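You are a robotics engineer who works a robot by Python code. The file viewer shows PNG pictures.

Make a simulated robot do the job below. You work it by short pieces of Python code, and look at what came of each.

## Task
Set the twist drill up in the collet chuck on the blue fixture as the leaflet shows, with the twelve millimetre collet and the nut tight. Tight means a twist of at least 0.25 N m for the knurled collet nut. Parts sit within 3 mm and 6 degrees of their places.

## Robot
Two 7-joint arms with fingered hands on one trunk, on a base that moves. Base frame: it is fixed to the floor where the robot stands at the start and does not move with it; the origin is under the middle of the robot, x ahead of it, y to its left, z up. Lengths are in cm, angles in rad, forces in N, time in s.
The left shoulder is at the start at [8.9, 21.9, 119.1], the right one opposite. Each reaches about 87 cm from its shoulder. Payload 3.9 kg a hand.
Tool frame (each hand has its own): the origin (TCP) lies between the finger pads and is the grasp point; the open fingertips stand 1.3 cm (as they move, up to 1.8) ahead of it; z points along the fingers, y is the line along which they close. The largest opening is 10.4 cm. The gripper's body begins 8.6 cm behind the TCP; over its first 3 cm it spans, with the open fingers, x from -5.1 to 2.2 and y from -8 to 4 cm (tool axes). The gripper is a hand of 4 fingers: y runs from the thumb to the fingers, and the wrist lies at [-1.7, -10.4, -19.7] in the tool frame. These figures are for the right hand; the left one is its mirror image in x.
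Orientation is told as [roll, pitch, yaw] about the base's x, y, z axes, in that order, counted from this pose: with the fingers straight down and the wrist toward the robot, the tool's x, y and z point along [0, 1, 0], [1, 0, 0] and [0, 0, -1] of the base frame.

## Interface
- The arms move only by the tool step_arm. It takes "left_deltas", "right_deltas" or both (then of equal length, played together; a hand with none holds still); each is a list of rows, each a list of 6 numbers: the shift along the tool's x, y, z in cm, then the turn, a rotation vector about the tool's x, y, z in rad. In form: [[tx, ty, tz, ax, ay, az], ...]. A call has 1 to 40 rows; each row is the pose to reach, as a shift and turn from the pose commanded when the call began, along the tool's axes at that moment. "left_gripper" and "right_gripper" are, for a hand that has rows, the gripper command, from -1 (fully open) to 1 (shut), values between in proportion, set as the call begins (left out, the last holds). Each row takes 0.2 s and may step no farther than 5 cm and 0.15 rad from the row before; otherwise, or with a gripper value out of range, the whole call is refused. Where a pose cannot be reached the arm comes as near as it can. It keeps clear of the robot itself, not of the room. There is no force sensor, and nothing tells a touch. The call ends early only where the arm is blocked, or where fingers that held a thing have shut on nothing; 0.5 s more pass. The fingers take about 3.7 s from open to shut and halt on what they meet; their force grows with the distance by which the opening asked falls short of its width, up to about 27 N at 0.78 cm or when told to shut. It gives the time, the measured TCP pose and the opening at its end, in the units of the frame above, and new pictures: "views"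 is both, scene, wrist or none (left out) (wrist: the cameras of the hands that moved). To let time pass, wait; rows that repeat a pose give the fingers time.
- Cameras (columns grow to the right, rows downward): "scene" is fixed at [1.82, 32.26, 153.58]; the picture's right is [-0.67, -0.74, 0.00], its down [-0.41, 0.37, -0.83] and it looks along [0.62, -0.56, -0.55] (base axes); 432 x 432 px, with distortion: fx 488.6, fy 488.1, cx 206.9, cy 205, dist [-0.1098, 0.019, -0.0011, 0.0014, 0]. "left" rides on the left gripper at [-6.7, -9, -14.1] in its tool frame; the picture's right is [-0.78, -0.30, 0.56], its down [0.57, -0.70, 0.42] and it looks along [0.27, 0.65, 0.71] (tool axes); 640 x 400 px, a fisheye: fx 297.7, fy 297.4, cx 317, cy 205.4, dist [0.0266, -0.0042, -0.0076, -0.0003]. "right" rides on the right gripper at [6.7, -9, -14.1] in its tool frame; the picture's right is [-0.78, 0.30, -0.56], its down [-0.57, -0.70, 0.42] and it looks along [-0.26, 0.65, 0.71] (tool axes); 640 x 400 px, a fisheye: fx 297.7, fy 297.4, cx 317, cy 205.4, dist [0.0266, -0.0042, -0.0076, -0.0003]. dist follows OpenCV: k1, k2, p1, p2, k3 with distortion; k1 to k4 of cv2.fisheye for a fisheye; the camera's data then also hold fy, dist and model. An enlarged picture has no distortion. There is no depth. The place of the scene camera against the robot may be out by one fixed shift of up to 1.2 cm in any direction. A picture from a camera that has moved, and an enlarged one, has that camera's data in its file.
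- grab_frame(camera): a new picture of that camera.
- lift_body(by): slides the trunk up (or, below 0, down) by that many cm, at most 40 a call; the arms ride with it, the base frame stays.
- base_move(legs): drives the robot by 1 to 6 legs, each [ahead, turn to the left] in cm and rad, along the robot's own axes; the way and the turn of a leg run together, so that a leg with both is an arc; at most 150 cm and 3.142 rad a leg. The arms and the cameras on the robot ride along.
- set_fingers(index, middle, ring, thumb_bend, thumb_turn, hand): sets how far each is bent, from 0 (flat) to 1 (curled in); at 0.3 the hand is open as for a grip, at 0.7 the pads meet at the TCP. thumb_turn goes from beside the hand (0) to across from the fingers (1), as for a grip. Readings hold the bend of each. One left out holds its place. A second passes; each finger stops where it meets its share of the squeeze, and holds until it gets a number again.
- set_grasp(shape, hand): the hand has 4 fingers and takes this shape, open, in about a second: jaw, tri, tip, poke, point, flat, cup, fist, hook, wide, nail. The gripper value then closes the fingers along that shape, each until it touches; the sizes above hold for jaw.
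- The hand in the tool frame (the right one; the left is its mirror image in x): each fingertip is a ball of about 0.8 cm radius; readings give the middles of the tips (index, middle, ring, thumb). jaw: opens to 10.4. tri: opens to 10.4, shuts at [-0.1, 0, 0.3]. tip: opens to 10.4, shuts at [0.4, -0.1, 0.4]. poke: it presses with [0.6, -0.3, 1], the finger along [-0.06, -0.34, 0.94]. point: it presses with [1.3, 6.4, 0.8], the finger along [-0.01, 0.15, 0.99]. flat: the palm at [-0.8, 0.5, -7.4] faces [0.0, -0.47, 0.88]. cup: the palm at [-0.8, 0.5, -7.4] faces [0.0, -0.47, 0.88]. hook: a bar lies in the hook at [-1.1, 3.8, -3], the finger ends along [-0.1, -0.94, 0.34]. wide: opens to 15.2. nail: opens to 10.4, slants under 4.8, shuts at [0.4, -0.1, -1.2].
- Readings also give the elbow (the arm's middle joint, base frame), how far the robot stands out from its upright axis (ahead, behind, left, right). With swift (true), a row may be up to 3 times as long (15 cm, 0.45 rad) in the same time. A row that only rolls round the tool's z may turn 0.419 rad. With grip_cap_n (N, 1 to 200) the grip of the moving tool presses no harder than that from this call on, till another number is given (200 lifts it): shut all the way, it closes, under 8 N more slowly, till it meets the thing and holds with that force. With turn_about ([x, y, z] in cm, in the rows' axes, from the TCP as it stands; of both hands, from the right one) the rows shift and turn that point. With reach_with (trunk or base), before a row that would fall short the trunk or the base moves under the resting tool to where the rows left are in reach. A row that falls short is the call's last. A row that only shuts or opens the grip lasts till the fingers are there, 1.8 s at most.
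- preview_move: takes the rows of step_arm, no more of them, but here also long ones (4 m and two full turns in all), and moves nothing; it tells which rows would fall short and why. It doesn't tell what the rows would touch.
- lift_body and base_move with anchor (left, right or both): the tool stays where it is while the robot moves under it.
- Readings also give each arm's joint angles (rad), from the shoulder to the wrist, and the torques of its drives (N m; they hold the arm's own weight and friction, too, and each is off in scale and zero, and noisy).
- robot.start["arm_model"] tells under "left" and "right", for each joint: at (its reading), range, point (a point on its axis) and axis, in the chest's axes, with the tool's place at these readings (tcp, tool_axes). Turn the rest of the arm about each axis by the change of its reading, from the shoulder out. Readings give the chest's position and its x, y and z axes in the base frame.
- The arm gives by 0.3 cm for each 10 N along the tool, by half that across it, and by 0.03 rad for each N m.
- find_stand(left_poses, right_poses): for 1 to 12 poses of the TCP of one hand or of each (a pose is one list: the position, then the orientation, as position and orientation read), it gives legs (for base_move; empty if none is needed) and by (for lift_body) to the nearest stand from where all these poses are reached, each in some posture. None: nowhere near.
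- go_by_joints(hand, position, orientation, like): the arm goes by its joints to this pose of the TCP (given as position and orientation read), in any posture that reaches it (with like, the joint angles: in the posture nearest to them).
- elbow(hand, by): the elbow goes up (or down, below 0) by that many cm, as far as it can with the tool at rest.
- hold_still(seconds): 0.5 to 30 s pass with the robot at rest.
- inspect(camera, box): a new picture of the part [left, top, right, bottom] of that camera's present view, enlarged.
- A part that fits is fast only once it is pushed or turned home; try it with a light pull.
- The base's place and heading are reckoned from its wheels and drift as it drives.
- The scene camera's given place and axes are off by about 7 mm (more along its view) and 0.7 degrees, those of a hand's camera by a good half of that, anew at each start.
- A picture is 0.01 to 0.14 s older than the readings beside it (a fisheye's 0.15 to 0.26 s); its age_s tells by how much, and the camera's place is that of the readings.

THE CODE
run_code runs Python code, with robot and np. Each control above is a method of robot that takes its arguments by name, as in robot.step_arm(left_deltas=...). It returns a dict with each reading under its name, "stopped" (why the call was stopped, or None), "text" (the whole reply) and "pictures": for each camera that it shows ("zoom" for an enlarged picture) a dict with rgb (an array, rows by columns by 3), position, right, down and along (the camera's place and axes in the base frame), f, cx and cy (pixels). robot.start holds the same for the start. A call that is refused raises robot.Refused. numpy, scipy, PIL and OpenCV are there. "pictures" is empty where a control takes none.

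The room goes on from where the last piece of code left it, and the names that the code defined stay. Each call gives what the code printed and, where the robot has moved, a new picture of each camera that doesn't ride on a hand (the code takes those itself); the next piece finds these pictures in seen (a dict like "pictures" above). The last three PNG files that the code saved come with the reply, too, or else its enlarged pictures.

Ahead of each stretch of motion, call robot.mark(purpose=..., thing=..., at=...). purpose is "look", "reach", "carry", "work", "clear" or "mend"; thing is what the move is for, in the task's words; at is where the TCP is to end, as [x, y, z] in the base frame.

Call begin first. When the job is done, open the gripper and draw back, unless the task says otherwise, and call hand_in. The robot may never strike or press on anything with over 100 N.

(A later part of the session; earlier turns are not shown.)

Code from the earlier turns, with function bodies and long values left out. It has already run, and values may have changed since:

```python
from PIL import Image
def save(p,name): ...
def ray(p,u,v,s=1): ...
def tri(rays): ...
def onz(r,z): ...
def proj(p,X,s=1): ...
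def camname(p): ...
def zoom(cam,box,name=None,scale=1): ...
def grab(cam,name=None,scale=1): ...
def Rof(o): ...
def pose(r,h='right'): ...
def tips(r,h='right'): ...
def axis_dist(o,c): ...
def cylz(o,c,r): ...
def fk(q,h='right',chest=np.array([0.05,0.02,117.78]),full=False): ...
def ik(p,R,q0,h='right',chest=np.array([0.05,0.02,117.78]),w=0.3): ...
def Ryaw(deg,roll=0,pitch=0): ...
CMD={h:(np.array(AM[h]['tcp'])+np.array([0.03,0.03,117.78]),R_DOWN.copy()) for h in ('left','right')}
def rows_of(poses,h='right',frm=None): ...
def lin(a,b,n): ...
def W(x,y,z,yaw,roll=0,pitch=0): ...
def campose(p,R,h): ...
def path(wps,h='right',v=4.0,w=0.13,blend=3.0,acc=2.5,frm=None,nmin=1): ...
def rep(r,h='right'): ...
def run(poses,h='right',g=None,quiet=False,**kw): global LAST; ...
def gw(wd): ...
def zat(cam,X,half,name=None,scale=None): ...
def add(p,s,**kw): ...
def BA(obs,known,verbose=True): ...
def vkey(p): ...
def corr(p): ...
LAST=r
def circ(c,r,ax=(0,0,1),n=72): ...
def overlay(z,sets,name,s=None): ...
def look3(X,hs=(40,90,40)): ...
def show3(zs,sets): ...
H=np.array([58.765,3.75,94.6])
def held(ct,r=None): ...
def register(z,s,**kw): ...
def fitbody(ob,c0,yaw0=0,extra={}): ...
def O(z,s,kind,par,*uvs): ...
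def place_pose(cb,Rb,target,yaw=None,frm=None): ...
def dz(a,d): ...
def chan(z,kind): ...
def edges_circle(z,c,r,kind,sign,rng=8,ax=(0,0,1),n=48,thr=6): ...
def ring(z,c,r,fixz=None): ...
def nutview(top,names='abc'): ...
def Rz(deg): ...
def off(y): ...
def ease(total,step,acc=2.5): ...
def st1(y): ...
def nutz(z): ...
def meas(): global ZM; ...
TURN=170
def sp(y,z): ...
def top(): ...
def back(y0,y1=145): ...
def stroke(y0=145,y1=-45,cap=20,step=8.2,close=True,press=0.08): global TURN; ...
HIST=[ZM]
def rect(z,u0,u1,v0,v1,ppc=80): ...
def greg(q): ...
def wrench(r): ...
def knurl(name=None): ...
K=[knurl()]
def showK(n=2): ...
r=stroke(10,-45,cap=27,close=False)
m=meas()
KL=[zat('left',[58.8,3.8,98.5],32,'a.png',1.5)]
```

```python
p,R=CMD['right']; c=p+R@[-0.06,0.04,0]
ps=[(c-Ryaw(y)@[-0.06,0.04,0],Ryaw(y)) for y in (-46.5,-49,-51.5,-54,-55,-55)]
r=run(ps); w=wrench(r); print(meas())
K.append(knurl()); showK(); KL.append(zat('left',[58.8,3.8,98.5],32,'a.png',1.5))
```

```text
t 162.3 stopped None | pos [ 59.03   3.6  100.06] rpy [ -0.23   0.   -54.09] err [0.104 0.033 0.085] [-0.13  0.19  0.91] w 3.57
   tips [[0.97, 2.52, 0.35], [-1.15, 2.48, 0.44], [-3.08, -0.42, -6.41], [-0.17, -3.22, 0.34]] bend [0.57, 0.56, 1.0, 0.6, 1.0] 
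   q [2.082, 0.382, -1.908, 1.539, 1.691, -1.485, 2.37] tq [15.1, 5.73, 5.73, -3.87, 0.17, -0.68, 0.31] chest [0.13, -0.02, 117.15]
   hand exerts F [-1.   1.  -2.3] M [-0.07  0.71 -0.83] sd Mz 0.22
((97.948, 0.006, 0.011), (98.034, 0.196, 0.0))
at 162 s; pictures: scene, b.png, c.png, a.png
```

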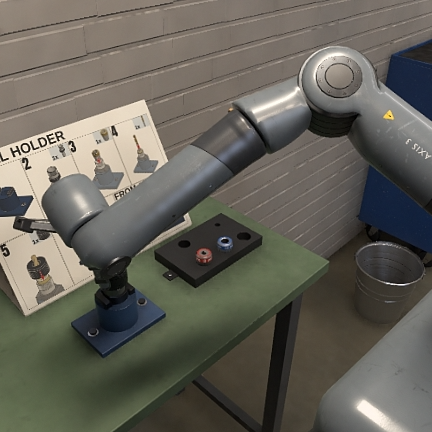

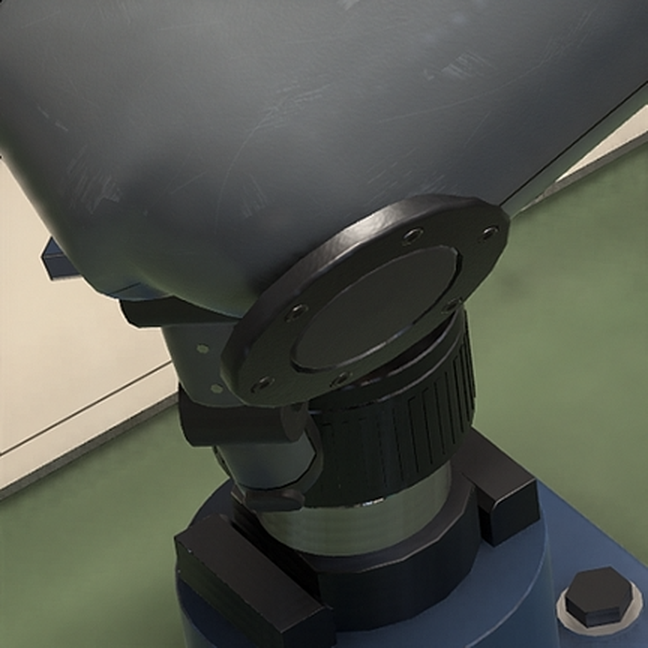

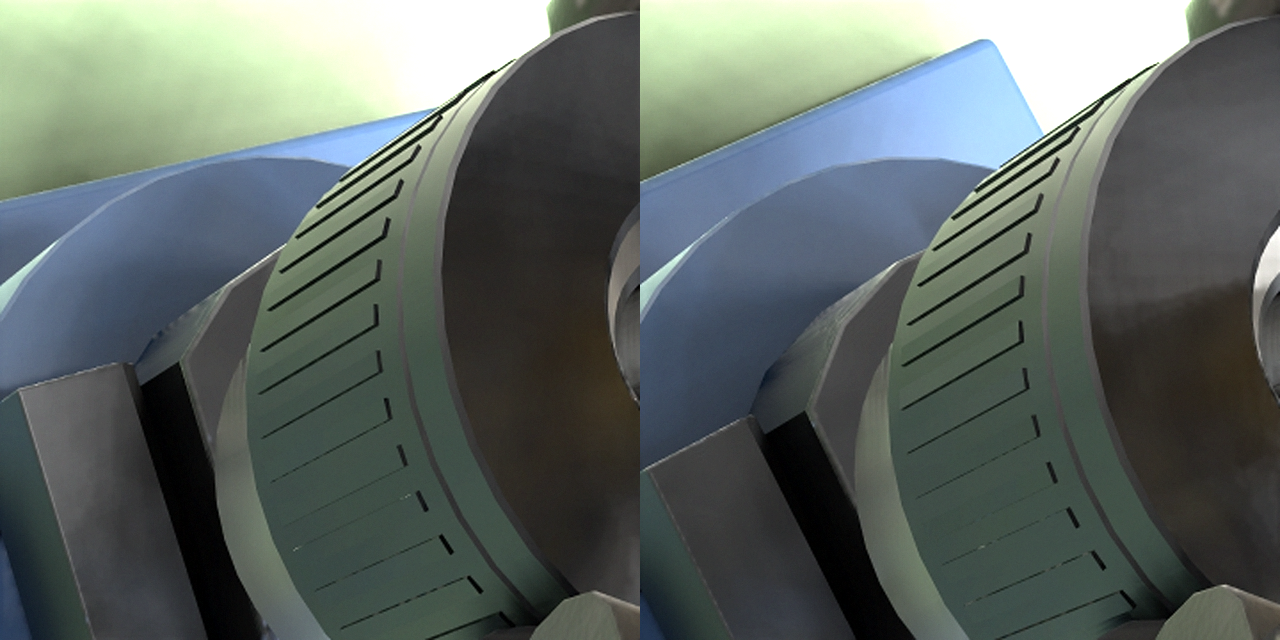

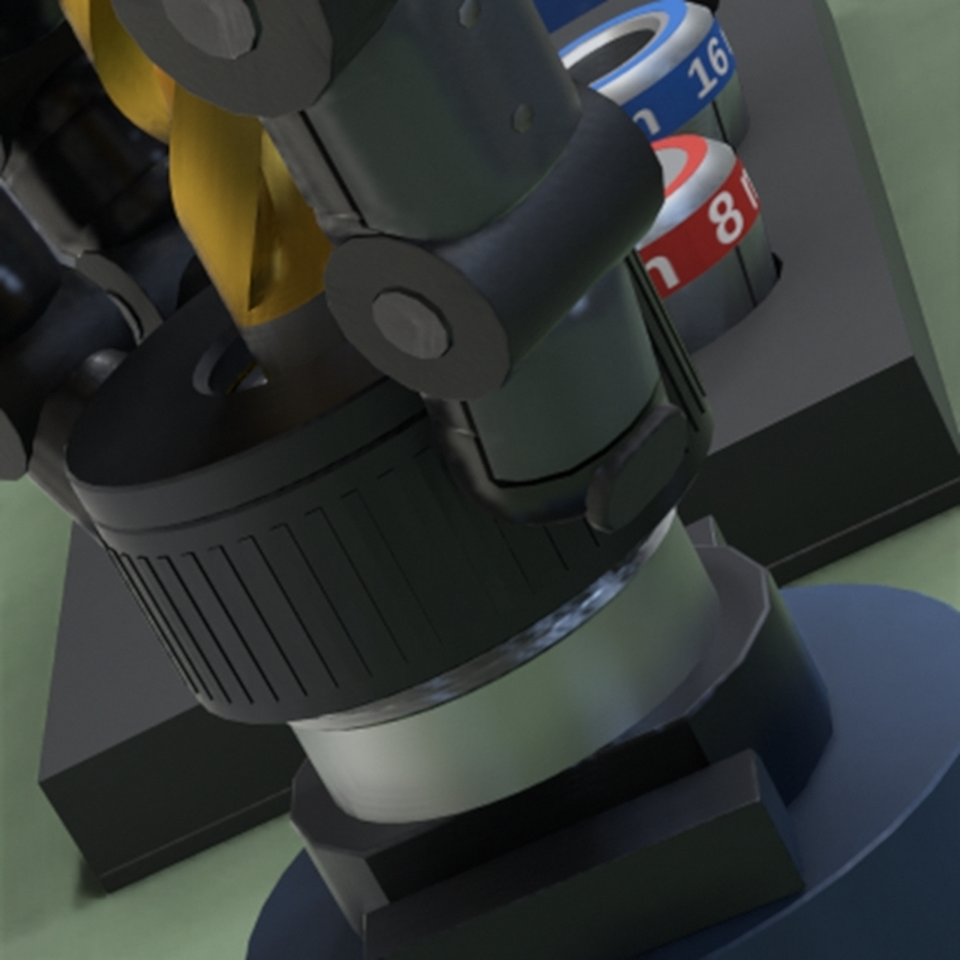

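```python
end=W(52,-12,116,10)
robot.mark(purpose='clear',thing='knurled collet nut',at=end[0].tolist())
p,R=CMD['right']
ps=[CMD['right']]+path([(p+[0,0,12.5],Ryaw(-40)),end],v=3.4,w=0.12,blend=2.2,acc=3.5)
print([q[0].round(1).tolist() for q in ps]); pv=robot.preview_move(right_deltas=rows_of(ps))['text']; print(pv)
if 'every row' in pv:
    r=run(ps[:1],g=gw(7.0))
    if r['right_width']>5.8:
        r=run(ps[1:],g=-1)
        zs=(zat('scene',[58.8,3.8,99.5],45,'a.png',2),zat('left',[58.8,3.8,100.5],60,'b.png',1.5),grab('right','c.png',1.5))
        print(nutz(zs[0]),nutz(zs[1]))
```

```text
[[58.9, 3.6, 100.0], [58.9, 3.6, 100.4], [58.9, 3.6, 101.8], [58.9, 3.6, 104.0], [58.9, 3.6, 107.2], [58.9, 3.6, 110.4], [58.5, 2.5, 112.7], [57.6, 0.5, 113.2], [56.7, -1.5, 113.6], [55.8, -3.5, 114.1], [54.9, -5.4, 114.5], [54.0, -7.4, 115.0], [53.1, -9.4, 115.4], [52.5, -10.9, 115.7], [52.1, -11.7, 115.9], [52.0, -12.0, 116.0]]
every row is in reach
right fingertips at the last pose, as now bent (base frame): [[54.3, -10.7, 115.6], [54.7, -12.6, 115.6], [52.1, -15.0, 122.4], [48.9, -12.7, 115.7]]
t 163.7 stopped None | pos [58.87  3.43 99.99] rpy [ -0.29   0.34 -54.89] err [-0.056 -0.137  0.015] [0.12 0.43 0.11] w 7.03
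   tips [[1.09, 4.19, 0.39], [-1.11, 4.29, 0.45], [-2.98, -0.7, -5.49], [-0.1, -4.45, 0.29]] bend [0.43, 0.43, 0.96, 0.43, 0.99] 
   q [2.079, 0.379, -1.906, 1.531, 1.7, -1.492, 2.377] tq [17.02, 6.52, 5.34, -5.05, -1.22, -0.48, 0.07] chest [0.09, -0.03, 117.15]
t 167.1 stopped None | pos [ 52.08 -11.9  115.94] rpy [ 0.06 -0.34 10.08] err [ 0.08  0.1  -0.06] [ 0.12 -0.33  0.08] w 10.36
   tips [[1.23, 5.95, 0.33], [-1.13, 5.99, 0.42], [-2.93, -0.75, -5.41], [0.01, -6.0, 0.15]] bend [0.3, 0.3, 0.95, 0.3, 0.98] 
   q [2.238, 1.466, -1.798, 2.288, 1.564, -1.082, 1.134] tq [10.76, -0.41, 6.9, -4.91, -1.42, 0.25, 0.15] chest [-0.01, 0.11, 117.2]
(98.03, 0.024, 0.0) (97.976, 0.006, 0.015)
at 167 s; pictures: scene, a.png, b.png, c.png
```

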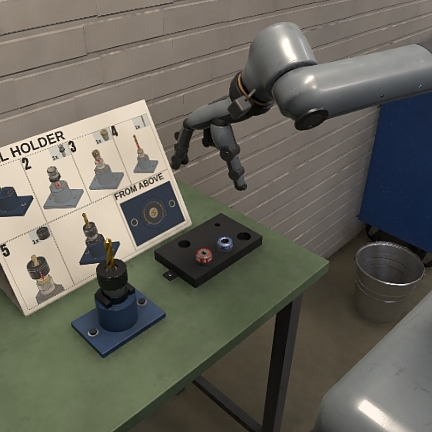

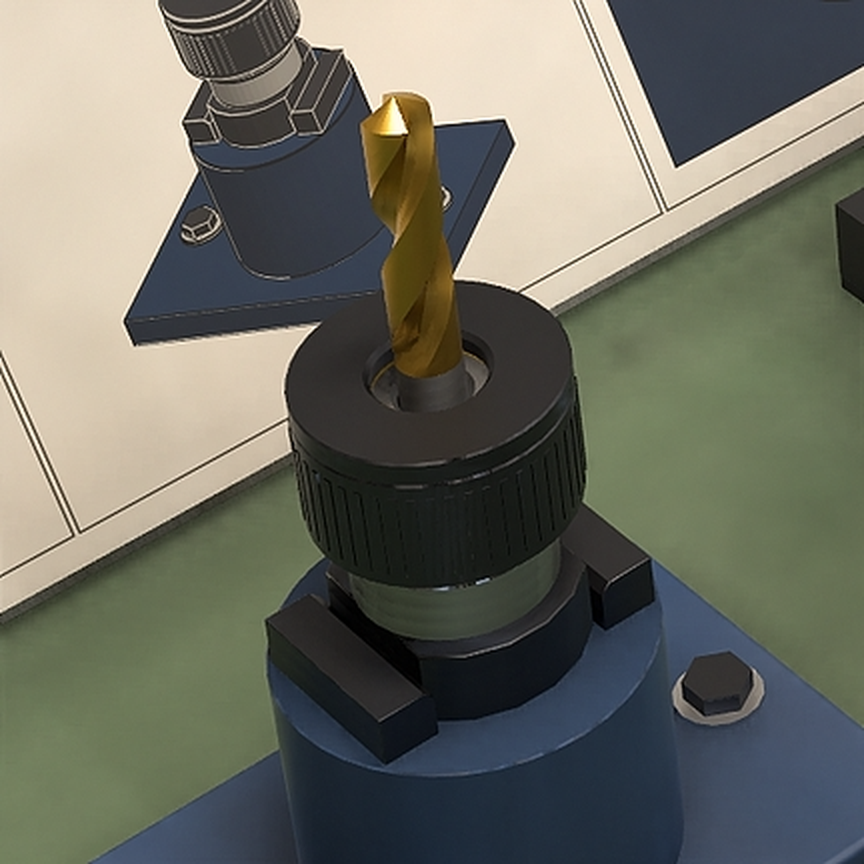

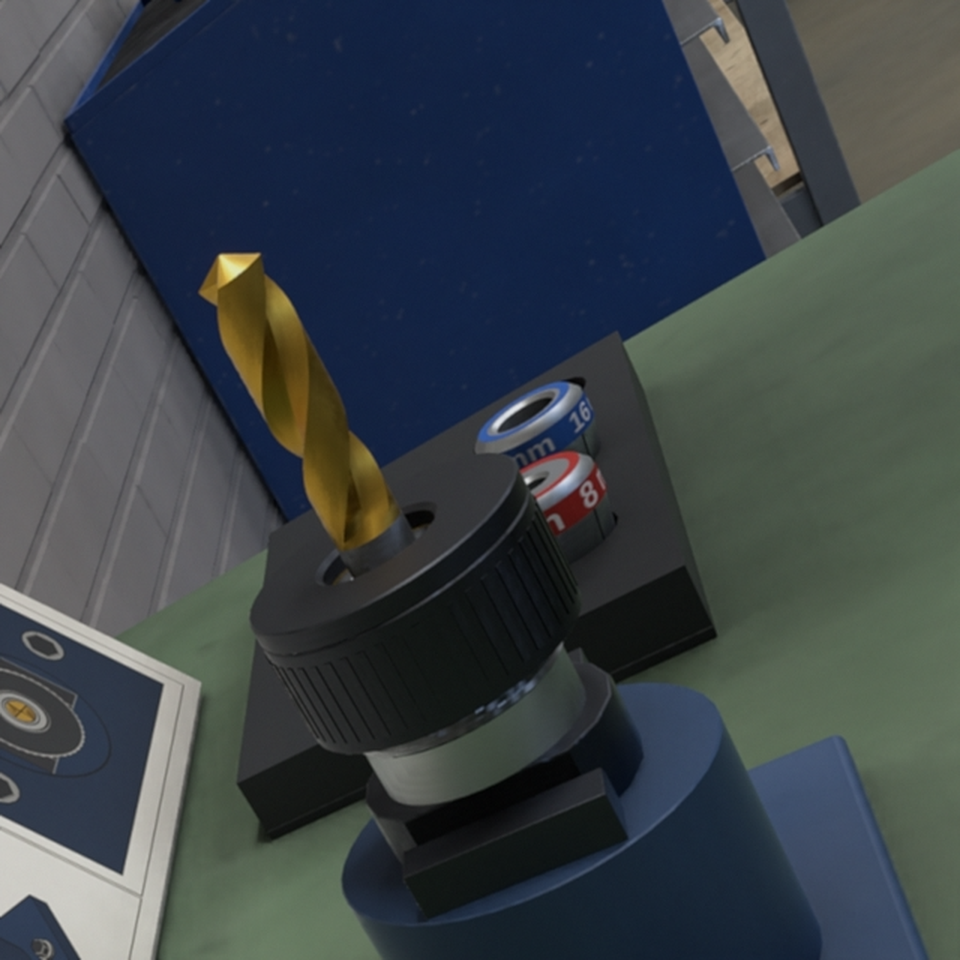

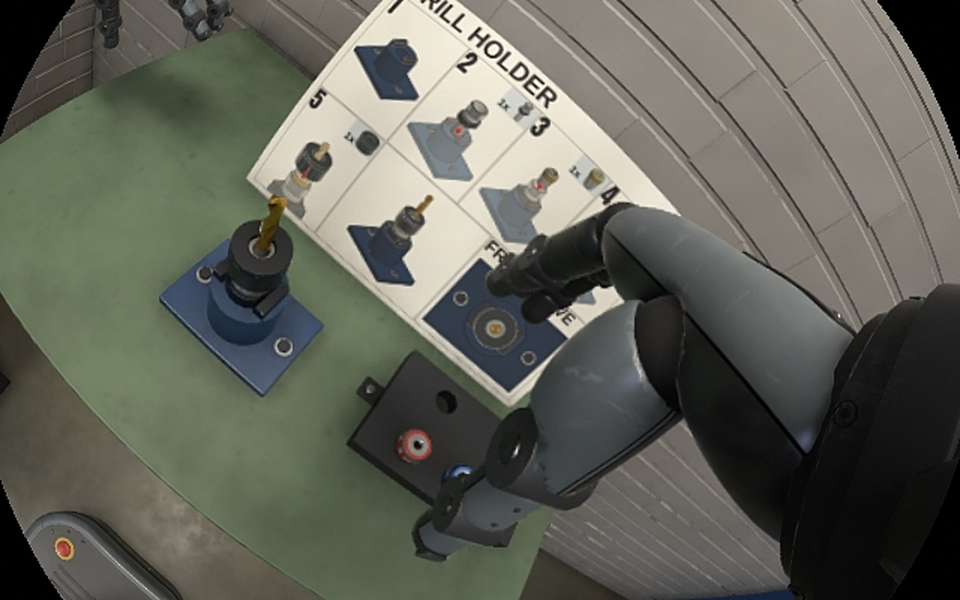

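```python
S,L=zs[0],zs[1]
register(L,1.5,lugL_out_near=(605,796),lugL_out_far=(404,880),trayNL=(685,566),trayFL=(237,781),trayNR=(617,332),leafBR=(201,682),leafPicBR=(164,684))
print('drill tip',tri([ray(corr(S),392,97,2),ray(corr(L),219,254,1.5)]),'bore',H)
a=tri([ray(corr(S),326,570,2),ray(corr(L),405,821,1.5)])[0]; b=tri([ray(corr(S),419,657,2),ray(corr(L),568,751,1.5)])[0]
print('flat',a,b,np.degrees(np.arctan2(*(a-b)[[1,0]])))
KL.append(zat('left',[58.8,3.8,98.5],32))
Image.fromarray(np.clip(np.hstack([k['rgb'] for k in KL[-2:]]).astype(float)*1.7,0,255).astype(np.uint8)).save('a.png')
```

```text
reg ('left', 51.24, 36.87, 113.0) [ 0.058 -0.078 -0.068] [-1.876  3.112 -1.442] res [ 0.5 -0.6 -0.2 -0.3 -0.4 -0.1  0.1  1.7  0.3  0.   0.  -0.2 -0.2 -0.3]
drill tip (array([ 58.794,   3.68 , 106.888]), [np.float64(0.008674181087471), np.float64(0.008674181087472544)]) bore [58.765  3.75  94.6  ]
flat [60.235  5.577 96.174] [57.255  5.479 96.148] 1.8796320111174556
at 167 s; pictures: a.png
```

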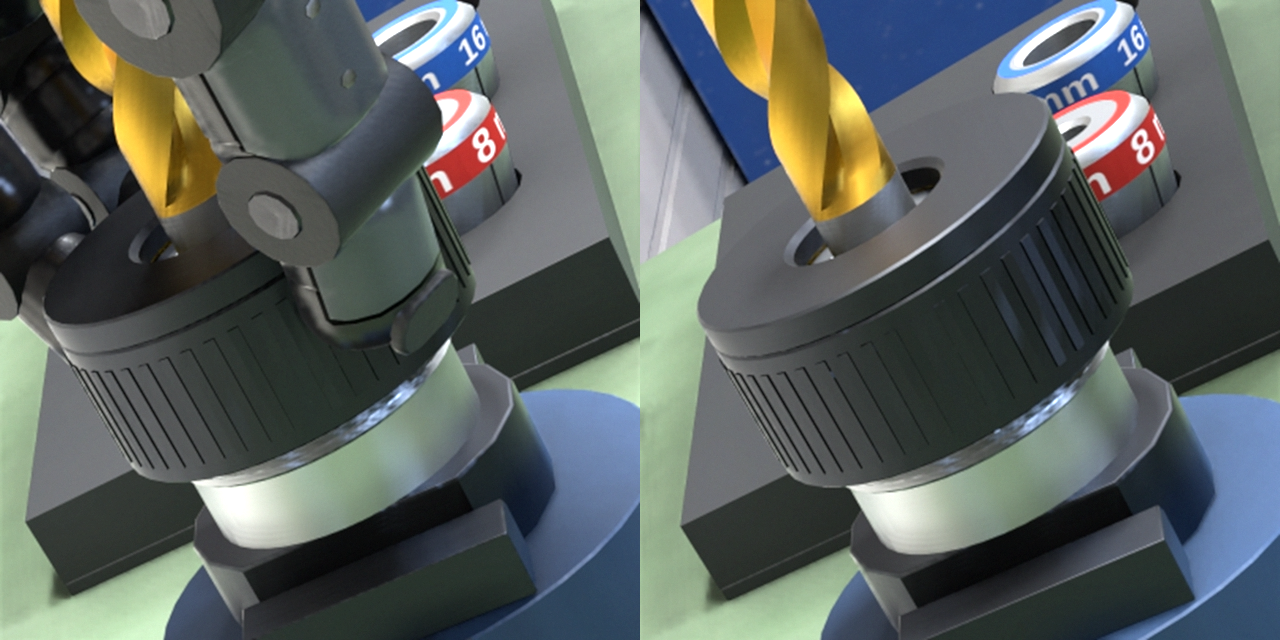

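Request:
hand_in()

```text
Handed in.
```

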